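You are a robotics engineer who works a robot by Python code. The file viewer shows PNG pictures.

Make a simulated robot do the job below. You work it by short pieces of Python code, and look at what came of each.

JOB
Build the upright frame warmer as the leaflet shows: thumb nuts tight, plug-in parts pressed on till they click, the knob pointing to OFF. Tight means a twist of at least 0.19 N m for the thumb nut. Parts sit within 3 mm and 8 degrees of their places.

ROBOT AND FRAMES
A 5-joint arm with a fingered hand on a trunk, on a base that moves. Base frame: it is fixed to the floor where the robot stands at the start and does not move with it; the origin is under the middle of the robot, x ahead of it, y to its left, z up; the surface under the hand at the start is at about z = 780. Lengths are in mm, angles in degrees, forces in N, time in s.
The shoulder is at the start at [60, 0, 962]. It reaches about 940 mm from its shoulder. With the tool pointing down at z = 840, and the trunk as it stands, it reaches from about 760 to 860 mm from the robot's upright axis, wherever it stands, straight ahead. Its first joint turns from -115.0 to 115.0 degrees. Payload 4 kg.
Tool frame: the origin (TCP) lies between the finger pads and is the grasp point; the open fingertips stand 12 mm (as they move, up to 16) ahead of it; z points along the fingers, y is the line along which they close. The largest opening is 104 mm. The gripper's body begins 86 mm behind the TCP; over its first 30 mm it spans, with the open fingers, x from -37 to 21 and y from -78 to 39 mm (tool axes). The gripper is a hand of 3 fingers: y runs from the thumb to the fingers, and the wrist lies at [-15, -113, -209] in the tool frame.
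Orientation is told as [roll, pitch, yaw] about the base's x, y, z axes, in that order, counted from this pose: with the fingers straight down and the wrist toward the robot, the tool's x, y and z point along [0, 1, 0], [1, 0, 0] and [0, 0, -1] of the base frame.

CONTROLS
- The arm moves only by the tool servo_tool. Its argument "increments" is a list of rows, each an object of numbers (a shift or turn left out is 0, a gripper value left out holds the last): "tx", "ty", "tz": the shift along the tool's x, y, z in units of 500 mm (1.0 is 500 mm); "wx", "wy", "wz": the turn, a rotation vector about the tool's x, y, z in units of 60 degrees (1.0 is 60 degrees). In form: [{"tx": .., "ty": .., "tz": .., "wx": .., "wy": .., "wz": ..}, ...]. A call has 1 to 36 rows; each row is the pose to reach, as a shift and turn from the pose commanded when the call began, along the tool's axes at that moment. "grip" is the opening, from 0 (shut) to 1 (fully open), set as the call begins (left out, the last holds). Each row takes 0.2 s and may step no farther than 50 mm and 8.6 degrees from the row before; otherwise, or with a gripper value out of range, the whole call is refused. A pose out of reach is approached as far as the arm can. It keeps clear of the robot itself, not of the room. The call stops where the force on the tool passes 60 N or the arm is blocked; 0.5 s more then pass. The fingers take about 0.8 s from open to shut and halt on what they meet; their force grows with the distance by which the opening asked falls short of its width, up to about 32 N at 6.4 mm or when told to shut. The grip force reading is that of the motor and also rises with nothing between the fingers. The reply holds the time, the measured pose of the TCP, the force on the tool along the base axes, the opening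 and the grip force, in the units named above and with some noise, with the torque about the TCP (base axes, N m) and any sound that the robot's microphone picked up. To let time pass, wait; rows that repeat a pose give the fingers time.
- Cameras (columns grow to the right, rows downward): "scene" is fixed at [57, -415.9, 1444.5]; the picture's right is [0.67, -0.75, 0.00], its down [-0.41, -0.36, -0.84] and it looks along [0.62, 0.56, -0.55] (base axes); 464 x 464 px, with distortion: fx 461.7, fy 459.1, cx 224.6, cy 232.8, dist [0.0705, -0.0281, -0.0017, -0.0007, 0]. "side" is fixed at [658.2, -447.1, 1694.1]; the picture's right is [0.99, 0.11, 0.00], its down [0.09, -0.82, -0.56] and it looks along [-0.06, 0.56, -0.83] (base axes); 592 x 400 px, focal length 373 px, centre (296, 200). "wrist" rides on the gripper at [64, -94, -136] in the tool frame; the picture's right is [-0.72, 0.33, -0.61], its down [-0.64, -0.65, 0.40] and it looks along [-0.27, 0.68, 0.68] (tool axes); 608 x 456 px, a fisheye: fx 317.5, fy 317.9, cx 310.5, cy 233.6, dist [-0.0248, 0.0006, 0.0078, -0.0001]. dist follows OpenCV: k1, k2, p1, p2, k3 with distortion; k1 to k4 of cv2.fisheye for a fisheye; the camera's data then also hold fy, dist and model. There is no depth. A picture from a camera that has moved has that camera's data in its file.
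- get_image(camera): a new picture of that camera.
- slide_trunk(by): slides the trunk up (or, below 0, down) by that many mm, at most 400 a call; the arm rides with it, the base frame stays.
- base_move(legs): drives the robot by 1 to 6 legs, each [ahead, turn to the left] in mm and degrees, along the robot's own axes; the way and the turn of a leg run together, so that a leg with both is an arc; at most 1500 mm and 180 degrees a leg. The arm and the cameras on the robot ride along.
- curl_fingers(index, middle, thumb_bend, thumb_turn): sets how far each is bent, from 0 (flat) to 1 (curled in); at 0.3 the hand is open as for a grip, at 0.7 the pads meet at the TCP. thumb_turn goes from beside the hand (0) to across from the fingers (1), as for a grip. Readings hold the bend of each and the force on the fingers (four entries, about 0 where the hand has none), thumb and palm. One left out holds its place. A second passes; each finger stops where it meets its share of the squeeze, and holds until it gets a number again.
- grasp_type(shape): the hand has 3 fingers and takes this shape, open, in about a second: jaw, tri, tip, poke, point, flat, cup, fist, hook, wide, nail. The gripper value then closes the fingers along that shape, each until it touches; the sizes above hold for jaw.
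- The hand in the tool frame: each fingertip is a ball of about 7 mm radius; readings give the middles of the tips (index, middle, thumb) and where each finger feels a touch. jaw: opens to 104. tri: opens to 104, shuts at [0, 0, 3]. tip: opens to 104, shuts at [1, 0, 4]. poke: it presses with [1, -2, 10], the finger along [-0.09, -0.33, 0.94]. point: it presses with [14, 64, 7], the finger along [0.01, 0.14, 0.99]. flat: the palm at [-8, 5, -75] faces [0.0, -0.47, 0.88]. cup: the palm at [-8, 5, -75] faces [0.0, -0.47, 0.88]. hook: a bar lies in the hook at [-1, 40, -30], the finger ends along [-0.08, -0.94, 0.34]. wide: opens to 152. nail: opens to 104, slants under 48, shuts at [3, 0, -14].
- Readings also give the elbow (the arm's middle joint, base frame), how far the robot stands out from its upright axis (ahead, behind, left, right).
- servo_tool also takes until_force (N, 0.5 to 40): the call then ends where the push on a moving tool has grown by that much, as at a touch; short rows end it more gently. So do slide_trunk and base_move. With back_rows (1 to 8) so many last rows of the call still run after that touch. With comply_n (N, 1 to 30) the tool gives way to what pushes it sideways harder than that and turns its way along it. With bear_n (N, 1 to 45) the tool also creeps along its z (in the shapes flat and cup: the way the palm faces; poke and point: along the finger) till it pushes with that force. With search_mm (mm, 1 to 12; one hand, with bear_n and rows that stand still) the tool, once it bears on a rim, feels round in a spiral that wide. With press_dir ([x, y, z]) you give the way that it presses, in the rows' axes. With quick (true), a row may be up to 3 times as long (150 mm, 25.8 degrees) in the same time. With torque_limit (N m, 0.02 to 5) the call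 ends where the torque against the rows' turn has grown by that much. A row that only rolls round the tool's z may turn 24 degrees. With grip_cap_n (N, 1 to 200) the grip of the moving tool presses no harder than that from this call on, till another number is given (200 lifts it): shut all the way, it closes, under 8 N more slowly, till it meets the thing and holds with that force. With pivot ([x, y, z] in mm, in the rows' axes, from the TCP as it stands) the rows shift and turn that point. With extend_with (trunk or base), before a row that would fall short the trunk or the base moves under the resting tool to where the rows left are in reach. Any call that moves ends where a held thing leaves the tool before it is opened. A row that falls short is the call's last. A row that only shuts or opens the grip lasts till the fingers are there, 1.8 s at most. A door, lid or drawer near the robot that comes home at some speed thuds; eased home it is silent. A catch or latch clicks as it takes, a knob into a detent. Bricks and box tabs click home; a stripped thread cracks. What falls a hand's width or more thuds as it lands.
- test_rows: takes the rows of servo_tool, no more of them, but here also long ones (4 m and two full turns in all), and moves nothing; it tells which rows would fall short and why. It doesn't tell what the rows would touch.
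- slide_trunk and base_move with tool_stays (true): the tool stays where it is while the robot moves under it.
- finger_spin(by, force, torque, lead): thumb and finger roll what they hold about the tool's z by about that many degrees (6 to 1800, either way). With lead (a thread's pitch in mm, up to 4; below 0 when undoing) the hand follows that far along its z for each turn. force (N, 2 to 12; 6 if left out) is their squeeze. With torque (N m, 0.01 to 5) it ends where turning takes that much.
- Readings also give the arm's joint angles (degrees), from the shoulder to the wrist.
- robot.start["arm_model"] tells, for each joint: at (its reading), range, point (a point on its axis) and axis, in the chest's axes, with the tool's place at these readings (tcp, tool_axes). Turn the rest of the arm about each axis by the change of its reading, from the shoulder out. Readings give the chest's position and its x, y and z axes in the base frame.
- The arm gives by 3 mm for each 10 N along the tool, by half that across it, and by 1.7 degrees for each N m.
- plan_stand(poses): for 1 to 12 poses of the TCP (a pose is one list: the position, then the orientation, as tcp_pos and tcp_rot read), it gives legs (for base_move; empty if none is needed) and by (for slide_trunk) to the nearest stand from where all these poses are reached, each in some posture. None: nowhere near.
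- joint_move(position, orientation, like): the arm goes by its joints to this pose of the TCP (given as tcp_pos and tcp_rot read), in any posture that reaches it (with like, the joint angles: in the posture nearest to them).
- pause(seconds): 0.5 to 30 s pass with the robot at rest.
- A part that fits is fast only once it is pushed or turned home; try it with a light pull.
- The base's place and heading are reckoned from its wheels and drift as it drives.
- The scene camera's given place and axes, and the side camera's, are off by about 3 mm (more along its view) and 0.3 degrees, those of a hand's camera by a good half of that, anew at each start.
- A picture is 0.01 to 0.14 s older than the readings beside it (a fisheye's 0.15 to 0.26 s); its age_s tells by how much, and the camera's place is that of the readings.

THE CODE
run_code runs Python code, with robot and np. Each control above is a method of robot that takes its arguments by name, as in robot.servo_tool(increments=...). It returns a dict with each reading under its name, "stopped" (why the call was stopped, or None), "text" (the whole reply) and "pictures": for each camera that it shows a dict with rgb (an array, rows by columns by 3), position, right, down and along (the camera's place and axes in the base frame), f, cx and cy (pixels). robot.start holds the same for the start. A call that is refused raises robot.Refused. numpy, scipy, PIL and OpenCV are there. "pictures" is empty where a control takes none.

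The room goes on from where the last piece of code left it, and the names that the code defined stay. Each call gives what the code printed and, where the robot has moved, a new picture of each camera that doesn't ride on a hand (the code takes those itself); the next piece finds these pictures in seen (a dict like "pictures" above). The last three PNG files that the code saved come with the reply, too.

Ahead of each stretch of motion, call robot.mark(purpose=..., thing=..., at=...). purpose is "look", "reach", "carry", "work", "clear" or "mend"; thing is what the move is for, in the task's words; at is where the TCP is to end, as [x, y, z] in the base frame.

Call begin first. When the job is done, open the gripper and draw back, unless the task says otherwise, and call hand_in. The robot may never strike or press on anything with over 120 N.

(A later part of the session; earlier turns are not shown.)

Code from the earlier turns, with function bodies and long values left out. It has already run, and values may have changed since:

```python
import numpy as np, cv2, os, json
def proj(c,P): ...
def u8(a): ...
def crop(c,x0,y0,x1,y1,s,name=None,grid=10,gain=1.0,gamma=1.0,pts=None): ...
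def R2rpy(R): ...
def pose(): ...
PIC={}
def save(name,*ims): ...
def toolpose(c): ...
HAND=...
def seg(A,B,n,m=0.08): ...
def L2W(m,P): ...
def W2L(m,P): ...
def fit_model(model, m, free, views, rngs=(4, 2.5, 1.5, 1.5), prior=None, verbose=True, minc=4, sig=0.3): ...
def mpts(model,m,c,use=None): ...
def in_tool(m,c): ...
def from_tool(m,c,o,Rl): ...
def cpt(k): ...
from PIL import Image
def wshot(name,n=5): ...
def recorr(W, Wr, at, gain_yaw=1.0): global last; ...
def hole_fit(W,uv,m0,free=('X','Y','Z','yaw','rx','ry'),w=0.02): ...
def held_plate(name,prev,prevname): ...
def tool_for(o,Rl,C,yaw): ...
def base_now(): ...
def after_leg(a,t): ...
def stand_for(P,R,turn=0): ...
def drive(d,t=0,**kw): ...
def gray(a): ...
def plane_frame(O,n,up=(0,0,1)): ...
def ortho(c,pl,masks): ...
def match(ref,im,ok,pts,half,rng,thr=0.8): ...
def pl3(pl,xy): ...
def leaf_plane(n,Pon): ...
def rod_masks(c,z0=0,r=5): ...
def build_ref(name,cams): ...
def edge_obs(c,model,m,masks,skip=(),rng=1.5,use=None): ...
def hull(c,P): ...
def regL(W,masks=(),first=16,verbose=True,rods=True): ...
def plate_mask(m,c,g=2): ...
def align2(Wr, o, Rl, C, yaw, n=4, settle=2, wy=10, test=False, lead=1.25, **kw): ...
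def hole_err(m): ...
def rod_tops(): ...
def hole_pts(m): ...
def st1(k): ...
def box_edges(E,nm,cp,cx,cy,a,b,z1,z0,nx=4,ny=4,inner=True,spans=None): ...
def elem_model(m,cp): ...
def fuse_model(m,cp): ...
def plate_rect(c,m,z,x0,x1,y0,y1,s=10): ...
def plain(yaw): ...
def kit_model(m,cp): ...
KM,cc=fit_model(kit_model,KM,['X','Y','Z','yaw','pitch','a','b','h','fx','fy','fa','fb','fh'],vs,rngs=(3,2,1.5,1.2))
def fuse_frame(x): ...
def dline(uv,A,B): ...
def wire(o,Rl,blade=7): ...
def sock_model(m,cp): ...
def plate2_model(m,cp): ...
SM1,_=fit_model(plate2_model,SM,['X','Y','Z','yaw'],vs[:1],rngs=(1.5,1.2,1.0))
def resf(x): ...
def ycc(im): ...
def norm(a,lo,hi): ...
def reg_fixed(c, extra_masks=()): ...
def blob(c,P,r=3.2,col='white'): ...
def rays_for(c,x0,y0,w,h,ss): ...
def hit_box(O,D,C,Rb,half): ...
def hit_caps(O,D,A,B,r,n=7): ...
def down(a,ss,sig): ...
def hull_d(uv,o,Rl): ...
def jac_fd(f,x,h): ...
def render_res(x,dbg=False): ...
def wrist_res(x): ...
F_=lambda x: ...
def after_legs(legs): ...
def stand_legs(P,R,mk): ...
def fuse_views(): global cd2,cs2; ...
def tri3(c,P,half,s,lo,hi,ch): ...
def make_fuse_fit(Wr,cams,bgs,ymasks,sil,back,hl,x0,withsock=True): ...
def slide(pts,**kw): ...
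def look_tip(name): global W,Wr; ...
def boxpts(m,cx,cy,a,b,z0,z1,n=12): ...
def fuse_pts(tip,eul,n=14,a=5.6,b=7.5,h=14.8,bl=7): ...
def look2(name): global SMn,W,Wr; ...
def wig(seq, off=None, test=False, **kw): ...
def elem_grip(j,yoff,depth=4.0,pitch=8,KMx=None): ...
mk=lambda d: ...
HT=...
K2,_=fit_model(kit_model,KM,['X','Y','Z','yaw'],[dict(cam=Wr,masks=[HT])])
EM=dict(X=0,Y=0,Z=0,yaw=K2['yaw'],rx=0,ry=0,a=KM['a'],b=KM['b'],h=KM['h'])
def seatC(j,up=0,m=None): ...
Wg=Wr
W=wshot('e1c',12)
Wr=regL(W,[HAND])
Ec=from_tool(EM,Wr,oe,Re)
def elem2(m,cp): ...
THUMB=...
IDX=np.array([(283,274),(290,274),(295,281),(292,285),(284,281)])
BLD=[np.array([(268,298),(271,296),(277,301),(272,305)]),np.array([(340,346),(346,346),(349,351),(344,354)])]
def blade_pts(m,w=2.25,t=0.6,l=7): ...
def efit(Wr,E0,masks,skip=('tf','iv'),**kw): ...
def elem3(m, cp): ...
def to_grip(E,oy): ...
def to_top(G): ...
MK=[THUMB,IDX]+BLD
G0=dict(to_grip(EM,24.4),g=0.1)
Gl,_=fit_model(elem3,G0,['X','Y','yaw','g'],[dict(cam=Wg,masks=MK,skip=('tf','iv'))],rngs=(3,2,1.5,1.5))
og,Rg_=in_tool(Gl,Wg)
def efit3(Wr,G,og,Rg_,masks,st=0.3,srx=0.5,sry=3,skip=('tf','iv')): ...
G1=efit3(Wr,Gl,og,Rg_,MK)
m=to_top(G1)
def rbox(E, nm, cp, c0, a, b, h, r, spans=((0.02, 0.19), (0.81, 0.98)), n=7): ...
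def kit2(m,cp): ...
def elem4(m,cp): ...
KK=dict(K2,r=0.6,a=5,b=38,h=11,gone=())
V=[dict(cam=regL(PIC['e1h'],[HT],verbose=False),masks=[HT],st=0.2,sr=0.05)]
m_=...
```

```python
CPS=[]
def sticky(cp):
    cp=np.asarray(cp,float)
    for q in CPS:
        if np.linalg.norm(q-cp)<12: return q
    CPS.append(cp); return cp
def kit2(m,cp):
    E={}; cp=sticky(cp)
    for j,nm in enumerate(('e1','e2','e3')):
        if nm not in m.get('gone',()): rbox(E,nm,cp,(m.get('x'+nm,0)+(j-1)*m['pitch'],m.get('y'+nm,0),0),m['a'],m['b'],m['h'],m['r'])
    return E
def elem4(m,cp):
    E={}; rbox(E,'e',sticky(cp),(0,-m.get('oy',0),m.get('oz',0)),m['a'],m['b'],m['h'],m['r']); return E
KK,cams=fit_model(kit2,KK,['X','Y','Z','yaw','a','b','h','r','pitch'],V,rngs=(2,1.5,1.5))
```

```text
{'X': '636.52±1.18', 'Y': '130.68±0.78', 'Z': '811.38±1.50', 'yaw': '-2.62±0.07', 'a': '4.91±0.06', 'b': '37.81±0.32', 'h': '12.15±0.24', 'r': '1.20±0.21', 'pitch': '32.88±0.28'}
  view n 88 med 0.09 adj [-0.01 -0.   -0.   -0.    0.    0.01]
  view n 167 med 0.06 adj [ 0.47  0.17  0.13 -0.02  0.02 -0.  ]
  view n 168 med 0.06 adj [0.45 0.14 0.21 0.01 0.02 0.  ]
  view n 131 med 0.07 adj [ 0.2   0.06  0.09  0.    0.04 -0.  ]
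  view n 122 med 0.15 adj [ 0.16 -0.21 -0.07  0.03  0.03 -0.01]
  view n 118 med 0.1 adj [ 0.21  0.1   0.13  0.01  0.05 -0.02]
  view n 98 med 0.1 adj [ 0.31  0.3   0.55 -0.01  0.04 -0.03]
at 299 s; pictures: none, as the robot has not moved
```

```python
KK,cams=fit_model(kit2,dict(KK,b=38,pitch=33),['X','Y','Z','yaw','a','h','r'],V,rngs=(1.5,1.5))
EB=dict(a=KK['a'],b=38,h=KK['h'],r=KK['r'],rx=0,ry=0,yaw=KK['yaw'],oy=24.4,oz=5.0)
EB['X'],EB['Y'],EB['Z']=L2W(KK,np.array([-33,24.4,-5.0])); print({k:round(float(v),2) for k,v in EB.items()})
F6=['X','Y','Z','yaw','rx','ry']
mg,_=fit_model(elem4,EB,F6,[dict(cam=Wg,masks=MK)],rngs=(3,2,1.5,1.5))
og,Rg_=in_tool(EB,Wg); print('grip point in tool: known',og.round(2),'free fit',in_tool(mg,Wg)[0].round(2))
mc,_=fit_model(elem4,from_tool(EB,Wr,og,Rg_),F6,[dict(cam=Wr,masks=MK)],rngs=(3,2,1.5,1.5)); print(in_tool(mc,Wr)[0].round(2))
def blades(m,w=2.25,t=0.6,l=7):
    P=[]; z0=m.get('oz',0)-m['h']
    for sy in (1,-1):
        y0=sy*30.94-m.get('oy',0)
        P+= [(x,y0+y,z0-l) for x in np.linspace(-w,w,5) for y in (-t,t)]+[(-w,y0+y,z0-z) for z in np.linspace(0,l,6) for y in (-t,t)]
    return L2W(m,np.array(P))
def eshow(name,c,m,extra=None):
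    P=np.vstack([mpts(elem4,m,c),blades(m)]+([extra] if extra is not None else []))
    A=proj(c,L2W(m,np.array([0,31-m['oy'],-6.]))).astype(int); B=proj(c,L2W(m,np.array([0,-31-m['oy'],-6.]))).astype(int)
    save(name,crop(c,A[0]-25,A[1]-22,A[0]+25,A[1]+28,18,pts=P),crop(c,B[0]-27,B[1]-22,B[0]+23,B[1]+28,18,pts=P))
eshow('a.png',Wr,mc); eshow('b.png',Wg,mg)
```

```text
{'X': '637.06±0.33', 'Y': '130.32±0.29', 'Z': '810.73±0.43', 'yaw': '-2.62±0.07', 'a': '4.95±0.03', 'h': '12.28±0.20', 'r': '1.31±0.17'}
  view n 88 med 0.1 adj [-0.02  0.01 -0.01 -0.    0.    0.01]
  view n 166 med 0.06 adj [ 0.59 -0.3   0.23 -0.02  0.03 -0.  ]
  view n 168 med 0.07 adj [ 0.57 -0.32  0.14  0.02  0.04  0.  ]
  view n 131 med 0.07 adj [ 0.73 -0.17  0.26 -0.    0.04 -0.01]
  view n 120 med 0.14 adj [ 0.68 -0.31  0.05  0.02  0.03 -0.02]
  view n 119 med 0.1 adj [ 0.76 -0.29  0.3   0.01  0.05 -0.01]
  view n 98 med 0.1 adj [ 0.28 -0.31  0.37 -0.01  0.03 -0.03]
{'a': 4.95, 'b': 38.0, 'h': 12.28, 'r': 1.31, 'rx': 0.0, 'ry': 0.0, 'yaw': -2.62, 'oy': 24.4, 'oz': 5.0, 'X': 605.21, 'Y': 156.21, 'Z': 805.73}
{'X': '603.95±2.01', 'Y': '156.40±0.95', 'Z': '806.19±2.32', 'yaw': '-2.37±1.13', 'rx': '-0.99±1.51', 'ry': '-6.85±2.64'}
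  view n 37 med 0.09 adj [0. 0. 0. 0. 0. 0.]
grip point in tool: known [-0.07  0.03  4.46] free fit [ 0.07 -1.16  3.84]
{'X': '725.40±2.15', 'Y': '265.57±0.59', 'Z': '923.14±2.29', 'yaw': '8.29±1.20', 'rx': '-2.56±1.52', 'ry': '-5.67±2.93'}
  view n 36 med 0.08 adj [0. 0. 0. 0. 0. 0.]
[-0.39 -0.74  4.73]
at 299 s; pictures: a.png, b.png
```

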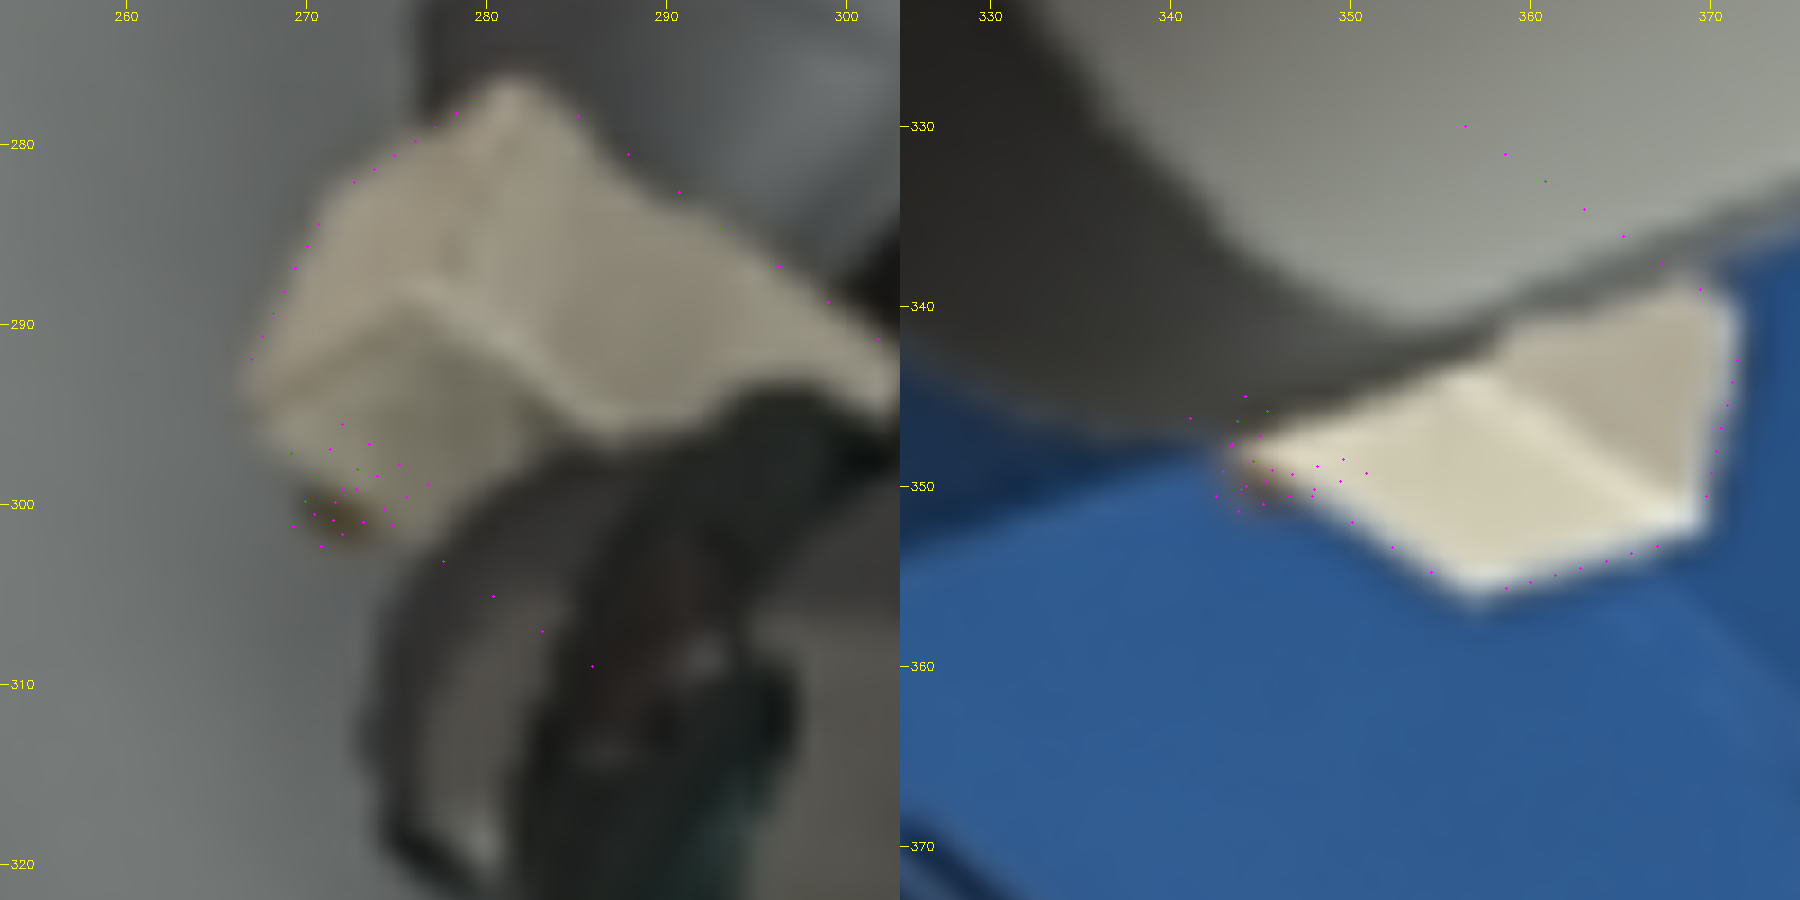

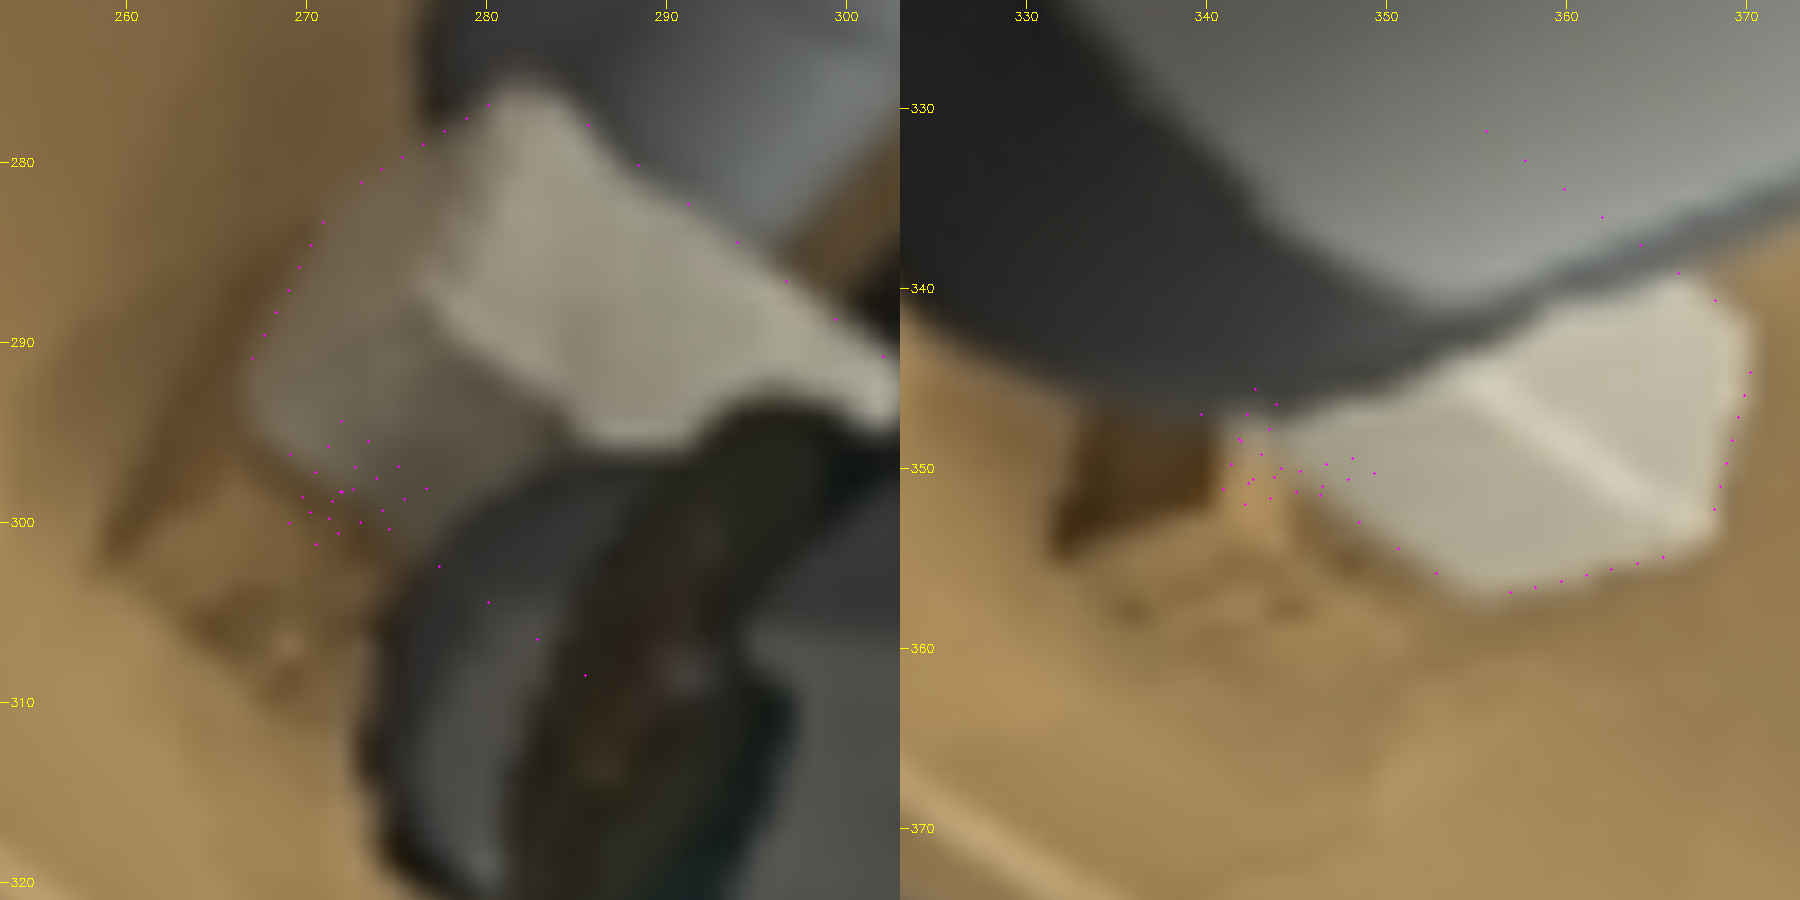

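```python
def efit4(Wr,G,o,Rl,masks,st=0.5,verbose=True,**pr):
    G=from_tool(G,Wr,o,Rl); prior=dict(X=(G['X'],st),Y=(G['Y'],st),Z=(G['Z'],st)); prior.update({k:(G[k],s) for k,s in pr.items()})
    m,_=fit_model(elem4,G,F6,[dict(cam=Wr,masks=masks)],rngs=(3,2,1.5,1.5),prior=prior,verbose=verbose); return m
G1=efit4(Wr,EB,np.array([-0.1,-0.6,4.3]),in_tool(mc,Wr)[1],MK)
o1,R1=in_tool(G1,Wr); print(o1)
def btips(m,l=7): return [L2W(m,np.array([0,s*30.94-m['oy'],m['oz']-m['h']-l])) for s in (1,-1)]
def tips_in_tool(m,c): 
    p,R=toolpose(c); return [R.T@(b-p) for b in btips(m)]
bl,br=tips_in_tool(G1,Wr); om=(bl+br)/2; print(bl,br)
recorr(W,Wr,pose()[0])
Pp,Rp=tool_for(om,R1,L2W(SM1,np.array([23,0,8.13+45])),7.44)
d,x,H0,S2=stand_for(Pp,Rp); print(Pp,R2rpy(Rp),d,x,H0,S2,pose()[0])
```

```text
{'X': '725.21±0.35', 'Y': '265.64±0.14', 'Z': '923.41±0.37', 'yaw': '8.37±0.29', 'rx': '-2.38±0.37', 'ry': '-5.71±2.91'}
  view n 36 med 0.08 adj [0. 0. 0. 0. 0. 0.]
[-0.28506801 -0.88392572  4.43926309]
[ 5.68504176 -1.47354809 18.95422857] [-56.13992894  -0.4781191   16.54248245]
recorr by [ 0.63 -1.72  0.  ] -0.17  total at 700,200: [ 0.2 -5.   0. ] -0.41
[718.321217   368.59009894 926.44994804] [ 2.26522244 -1.94407996  6.51774417] -78.96853112851863 [39.00089834  3.59885425] [725.17707245 289.91973505 926.44994804] [  67.25809243  243.45712966 1033.        ] [727.1 267.2 928.5]
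at 299 s; pictures: none, as the robot has not moved
```

```python
r=drive(-82)
W=wshot('e1d',12); Wr=regL(W,[HAND]); recorr(W,Wr,pose()[0])
G1=efit4(Wr,EB,o1,R1,MK); o1,R1=in_tool(G1,Wr); bl,br=tips_in_tool(G1,Wr); om=(bl+br)/2; print(o1,bl,br)
def plate_now(gone=('f',),masks=None):
    m,_=fit_model(plate2_model,dict(SM1,gone=gone),['X','Y','yaw'],[dict(cam=Wr,use=['w'],masks=masks or [HAND])],rngs=(2.5,1.5,1.5),verbose=False)
    print('plate',W2L(SM1,np.array([m['X'],m['Y'],m['Z']])).round(2),round(m['yaw'],2)); return m
SMn=plate_now()
align2(Wr,om,R1,L2W(SMn,np.array([23,0,8.13+3])),SMn['yaw'],test=True)
Image.fromarray(u8(W['rgb'])).resize((1216,912)).save('c.png'); eshow('a.png',Wr,G1)
```

```text
stopped=None | time=300.2 | tcp_pos=[718.2, 347.2, 925.7] | tcp_rot=[0.1, -7.7, 7.59] | contact_force=[0.1, -0.3, -1.5] | ft_torque=[0.01, 0.0, 0.0] | gripper_width=4.6 | grip_force=15.9 | robot x, y, heading=[61.6, 308.6, -84.6]
   > touch: [[7.7, 5.6, 4.5], [-10.2, 5.1, 3.3], [-0.4, -5.1, 2.9]]
shoulder [  67.2  246.2 1031.7]
e1d tool by camera [719.3 347.9 927.1] [ 0.15 -7.83  7.42]
regL {'leaf': 109, 'panel': 12} med 0.025 adj [-0.9  -0.95  0.38 -0.21  0.07  0.02] sd [0.02 0.02 0.05] tool [718.35 346.92 927.45] [-0.05 -7.74  7.47]
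recorr by [-0.91 -0.94  0.  ] 0.02  total at 700,200: [-0.6 -5.9 -0. ] -0.39
{'X': '718.17±0.36', 'Y': '346.54±0.15', 'Z': '922.97±0.37', 'yaw': '8.24±0.30', 'rx': '-2.36±0.38', 'ry': '-5.85±3.11'}
  view n 34 med 0.08 adj [0. 0. 0. 0. 0. 0.]
[-0.3441232  -0.8305705   4.41504246] [ 5.63679944 -1.38901671 18.92678909] [-56.19108459  -0.47897314  16.55635092]
plate [ 0.22 -0.71  0.  ] 6.97
aim: th,rho [38.88  3.67] part [0.02 0.   6.97] shift [  0.45  20.89 -43.02]
at 300 s; pictures: scene, side, c.png, a.png
```

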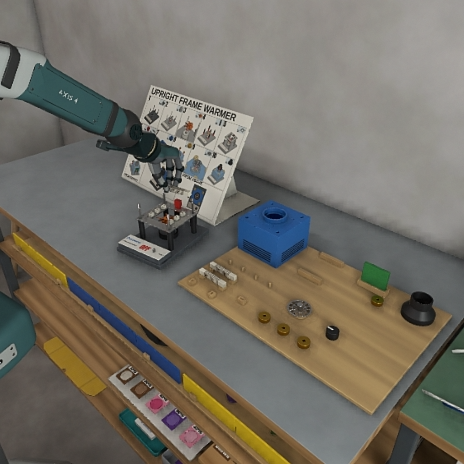

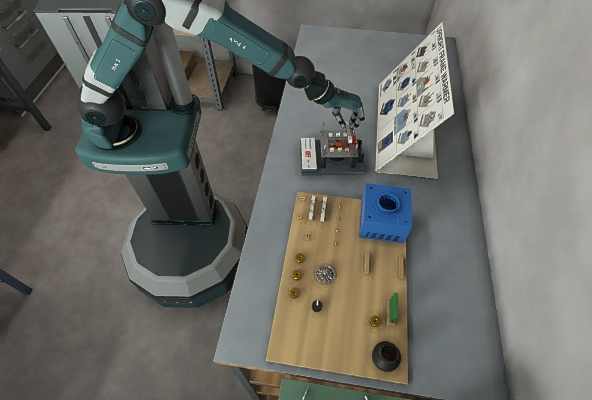

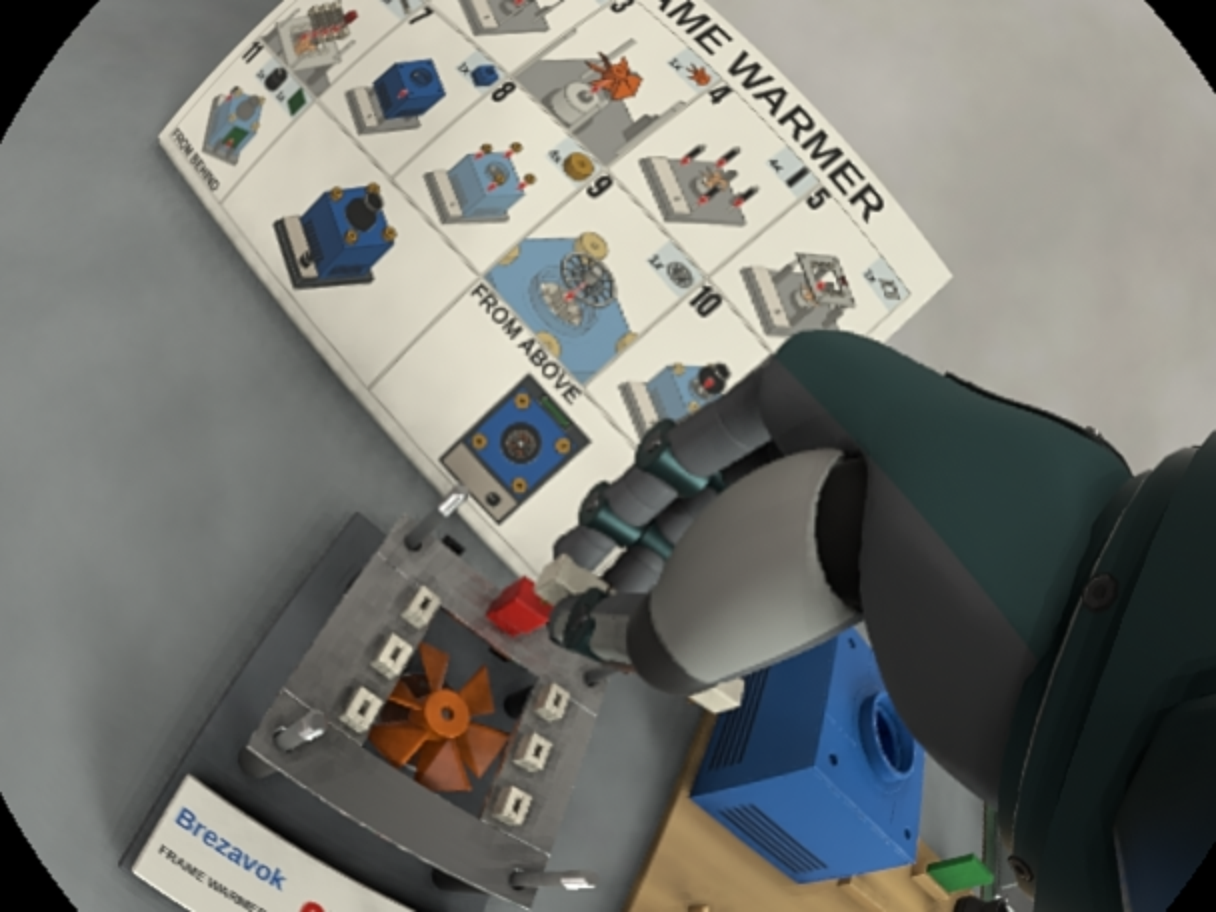

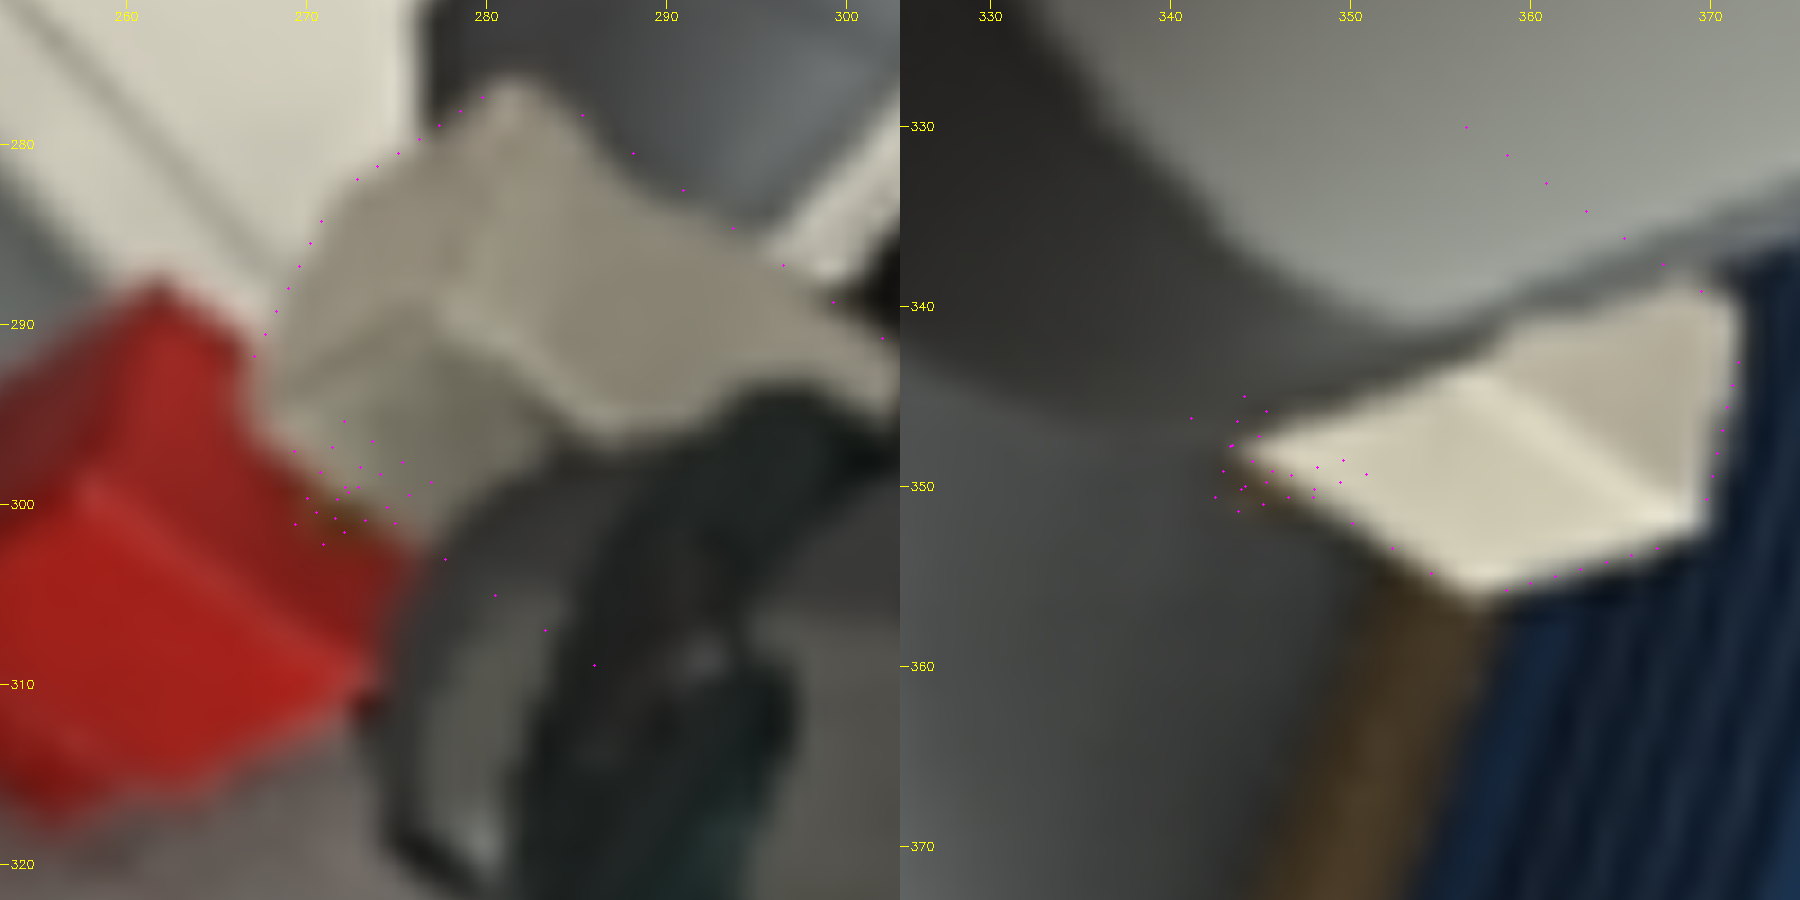

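```python
r=align2(Wr,om,R1,L2W(SMn,np.array([23,0,8.13+3])),SMn['yaw'],n=7,lead=1.5)
def elook(name,j,gone,masks=None,refit=True):
    global W,Wr,SMn,G1,o1,R1,bl,br,om
    W=wshot(name,12); Wr=regL(W,[HAND],first=8,verbose=False)
    SMn=plate_now(gone)
    if refit:
        G1=efit4(Wr,EB,o1,R1,masks or MK,st=0.3,ry=2,rx=1.5); o1,R1=in_tool(G1,Wr); bl,br=tips_in_tool(G1,Wr); om=(bl+br)/2
    else: G1=from_tool(EB,Wr,o1,R1)
    p,R=toolpose(Wr); e=[W2L(SMn,p+R@b)-[23*j,s*30.94,8.13] for b,s in ((bl,1),(br,-1))]
    print('in tool',bl.round(2),br.round(2),'\nblade off its slot: left',e[0].round(2),'right',e[1].round(2))
    sl=L2W(SMn,np.array([(23*j+x,s*30.94+y,8.13) for s in (1,-1) for x in np.linspace(-2.6,2.6,9) for y in (-1.15,1.15)]))
    eshow('a.png',Wr,G1,sl); 
    A=proj(Wr,p+R@bl).astype(int); B=proj(Wr,p+R@br).astype(int)
    save('b.png',crop(Wr,A[0]-22,A[1]-22,A[0]+22,A[1]+22,20),crop(Wr,B[0]-22,B[1]-22,B[0]+22,B[1]+22,20))
    return e
e=elook('e1p',1,('f','e1'))
Image.fromarray(u8(W['rgb'])).resize((1216,912)).save('c.png')
```

```text
aim: th,rho [38.88  3.67] part [0.02 0.   6.97] shift [  0.45  20.89 -43.02]
stopped=None | time=302.0 | tcp_pos=[718.2, 367.8, 883.1] | tcp_rot=[2.3, -2.0, 6.21] | contact_force=[1.0, 0.0, -0.4] | ft_torque=[0.01, 0.0, -0.01] | gripper_width=4.6 | grip_force=16.0
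   > mean force: [0.13, -0.55, -0.42]
   > touch: [[8.0, 5.1, 4.3], [-9.2, 4.8, 1.7], [-0.5, -5.4, 2.4]]
   > joints allow a turn about the tool's z of: [0.0, 0.0]
e1p tool by camera [717.7 368.1 883.3] [ 2.36 -2.04  6.34]
plate [ 0.19 -0.67  0.  ] 6.95
{'X': '718.17±0.22', 'Y': '367.80±0.11', 'Z': '879.50±0.25', 'yaw': '7.31±0.25', 'rx': '0.04±0.33', 'ry': '-0.27±1.68'}
  view n 35 med 0.1 adj [0. 0. 0. 0. 0. 0.]
in tool [ 5.65 -1.42 18.96] [-56.18  -0.26  16.62] 
blade off its slot: left [0.11 0.21 2.52] right [0.5  0.21 2.48]
at 302 s; pictures: scene, side, a.png, b.png, c.png
```

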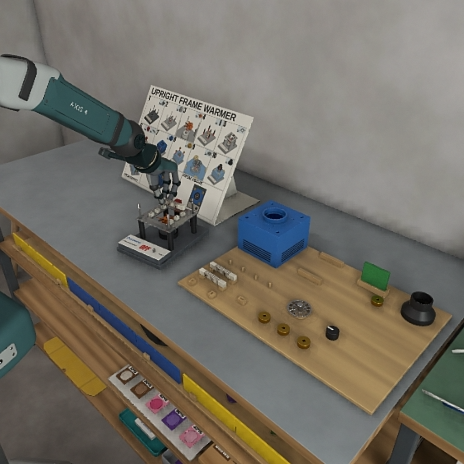

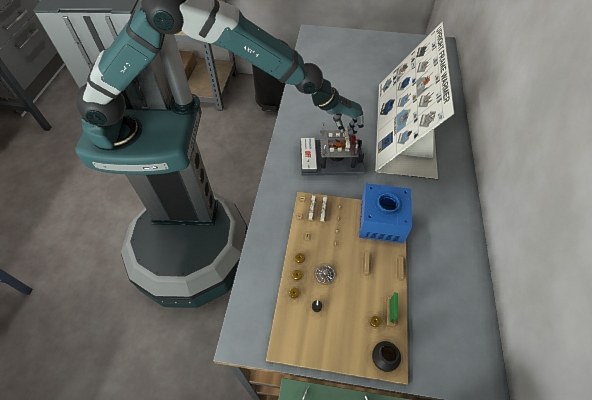

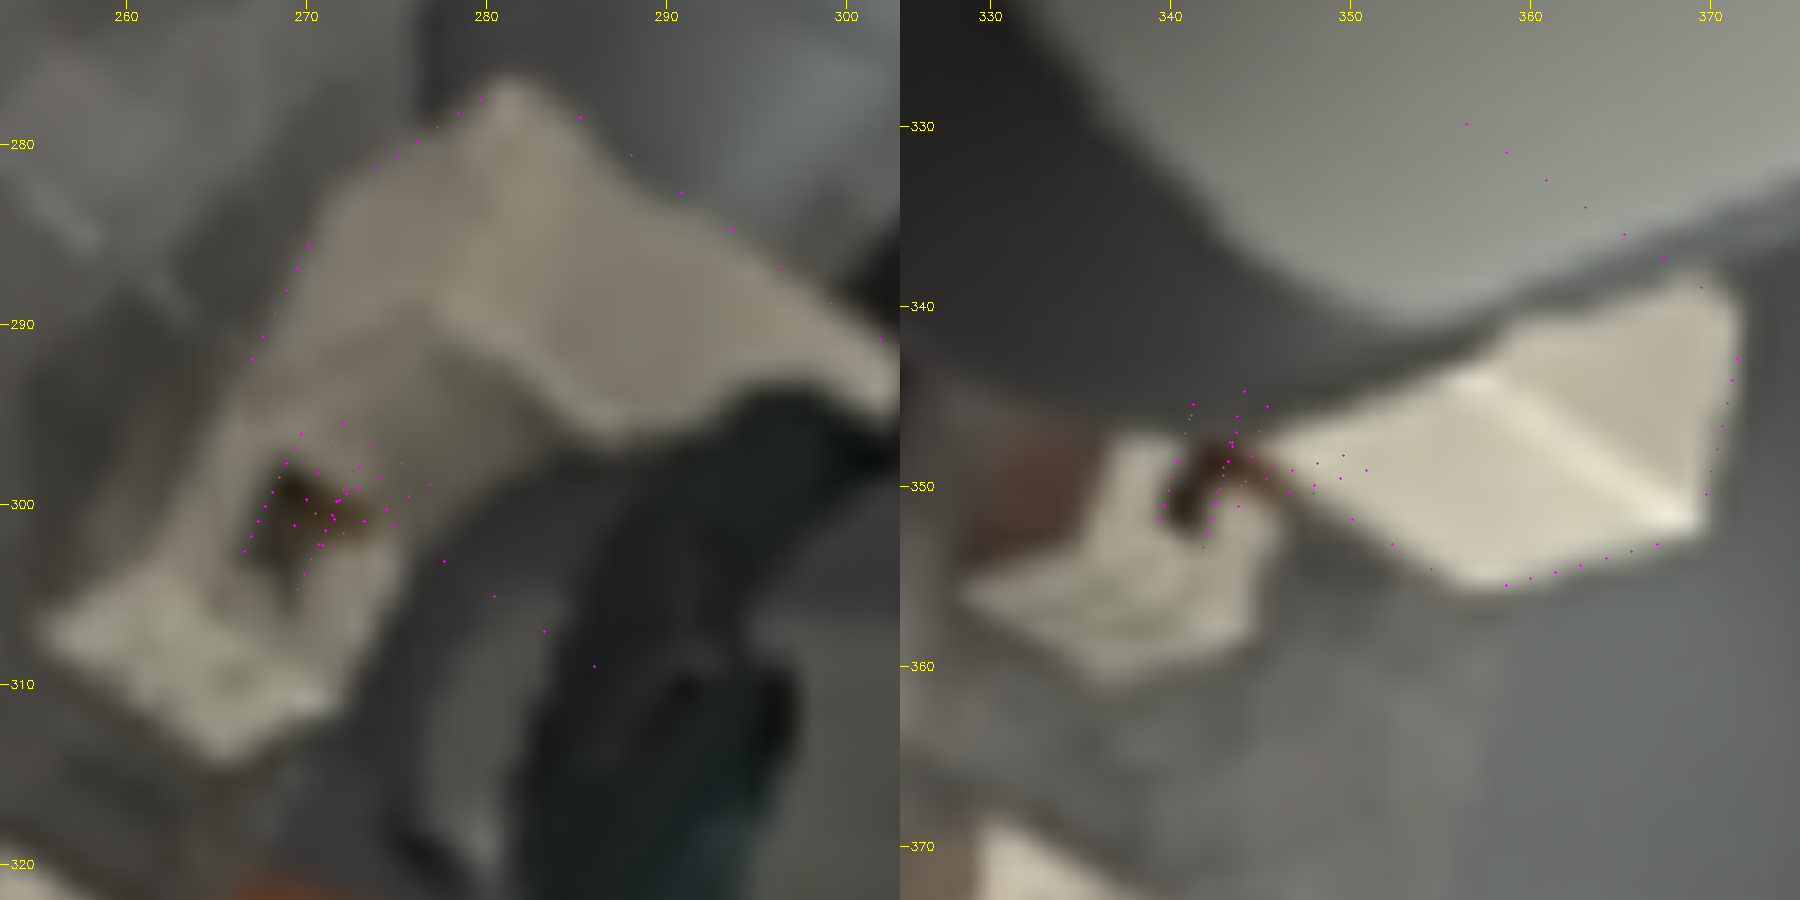

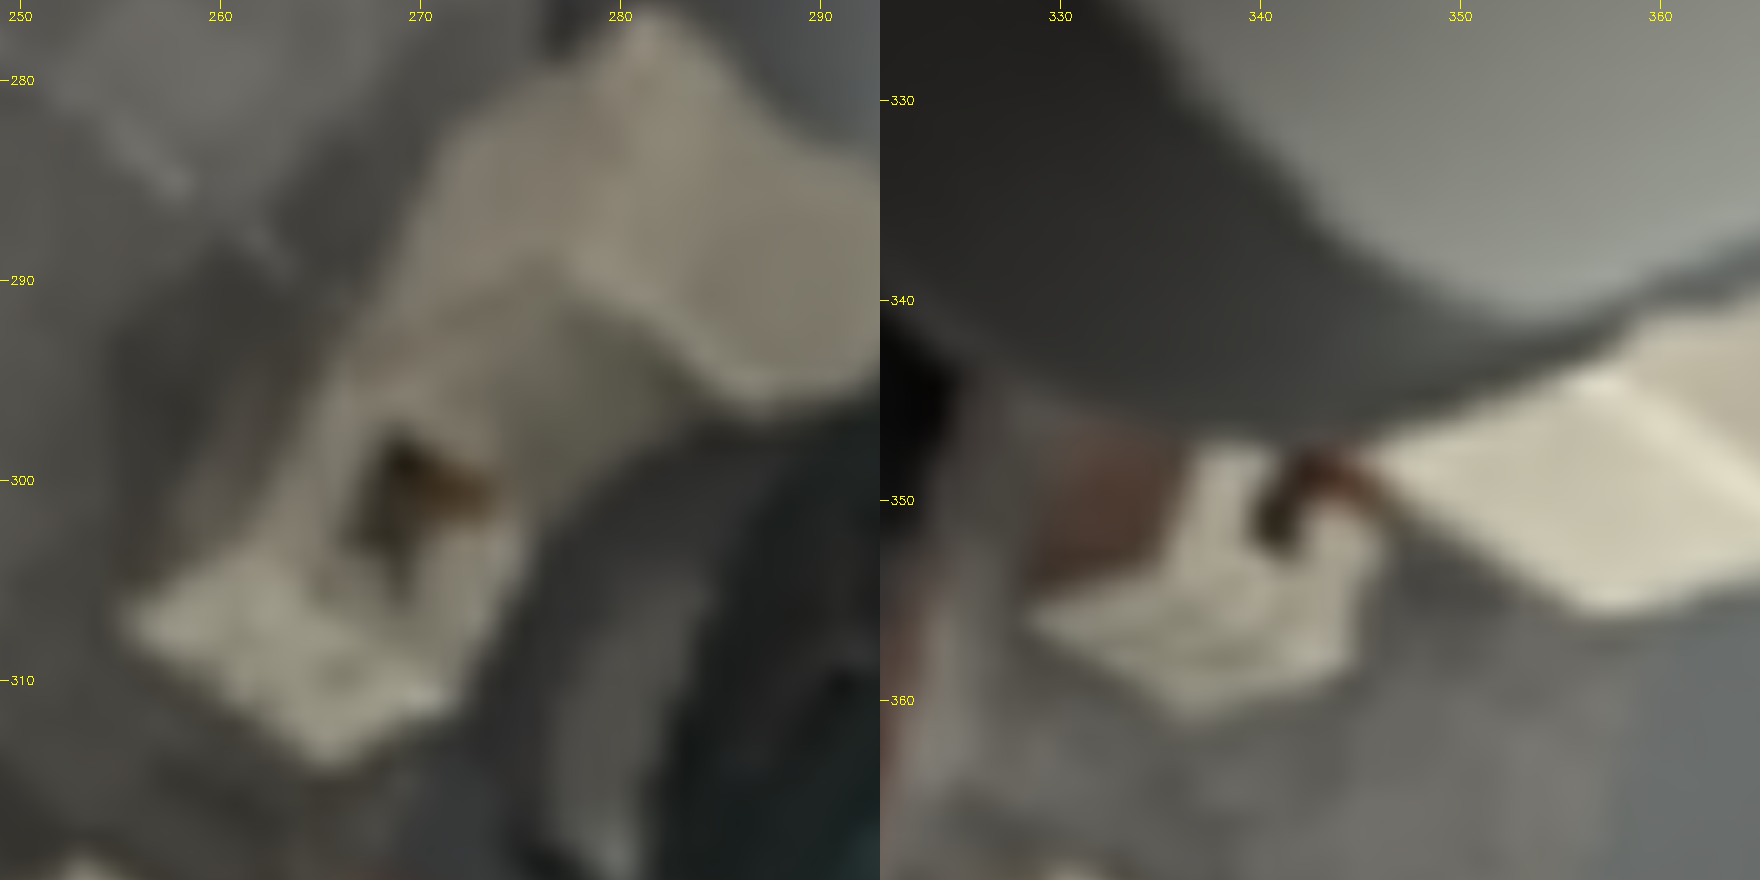

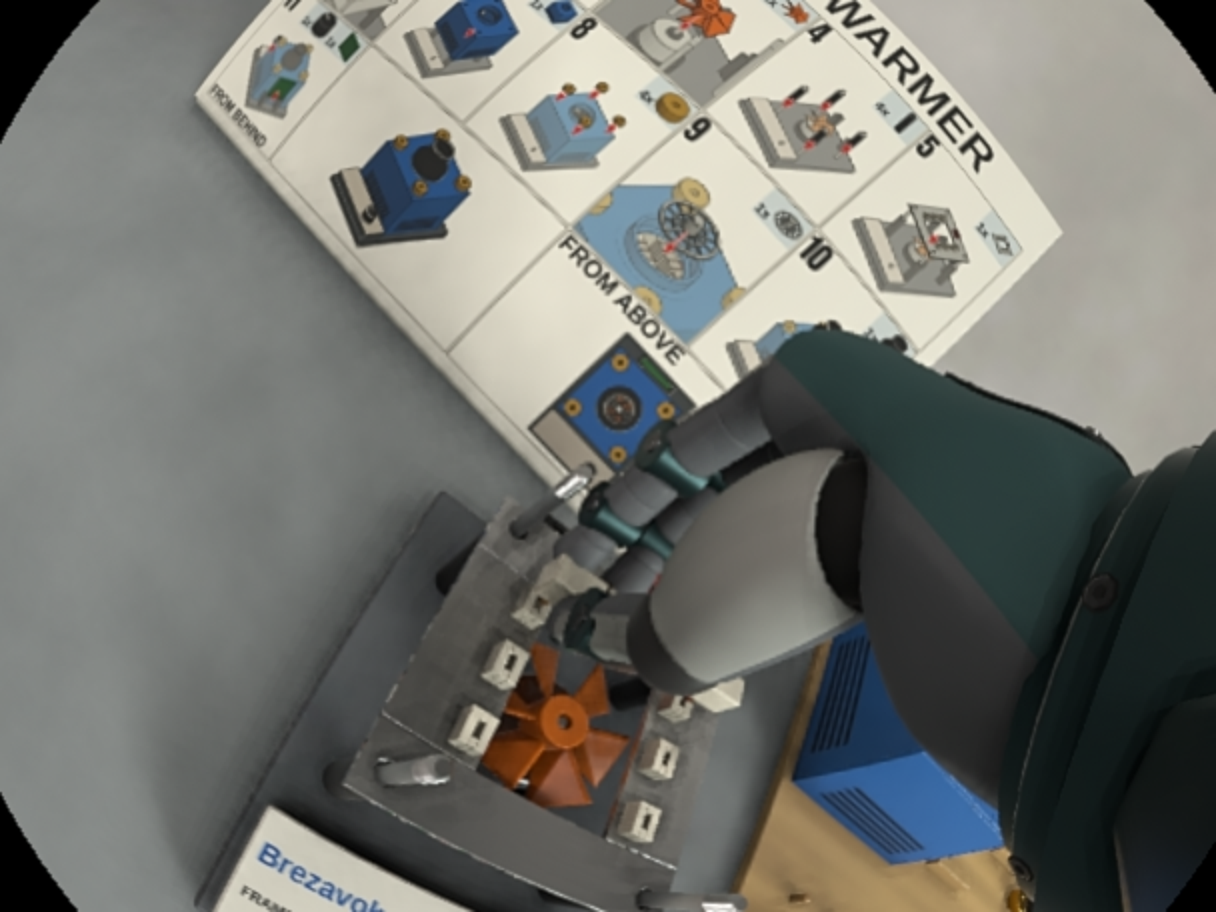

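```python
robot.mark(purpose='work',thing='heater element',at=[718,368,874])
r=slide([(-0.35,-0.2,-1)]+[(-0.35,-0.2,-z) for z in np.arange(2,10.1,1.0)],until_force=3,extra=['finger forces'])
e=elook('e1q',1,('f','e1'),refit=False)
```

```text
stopped=stopped in row 8: the force on the tool changed by as much as was asked; the commanded pose now lies on the row's line, as far along as the tool got | time=304.1 | tcp_pos=[718.7, 367.4, 880.9] | tcp_rot=[2.3, -2.0, 6.21] | contact_force=[-0.4, 0.5, 1.5] | ft_torque=[0.02, 0.01, 0.02] | gripper_width=4.6 | grip_force=16.0 | finger forces=[8.6, 6.6, 0.1, 0.1, 14.9, 0.0]
   > touch: [[8.0, 4.9, 4.1], [-9.2, 5.1, 3.2], [-0.5, -5.3, 3.3]]
   > joints allow a turn about the tool's z of: [0.0, 0.0]
   > stopped in row 8: the force on the tool changed by as much as was asked; the commanded pose now lies on the row's line, as far along as the tool got
e1q tool by camera [717.6 367.  880.7] [ 2.24 -2.07  6.24]
plate [ 0.26 -0.59  0.  ] 7.01
in tool [ 5.65 -1.42 18.96] [-56.18  -0.26  16.62] 
blade off its slot: left [ 0.13 -0.44 -1.31] right [ 0.42 -0.44 -1.33]
at 304 s; pictures: scene, side, a.png, b.png
```

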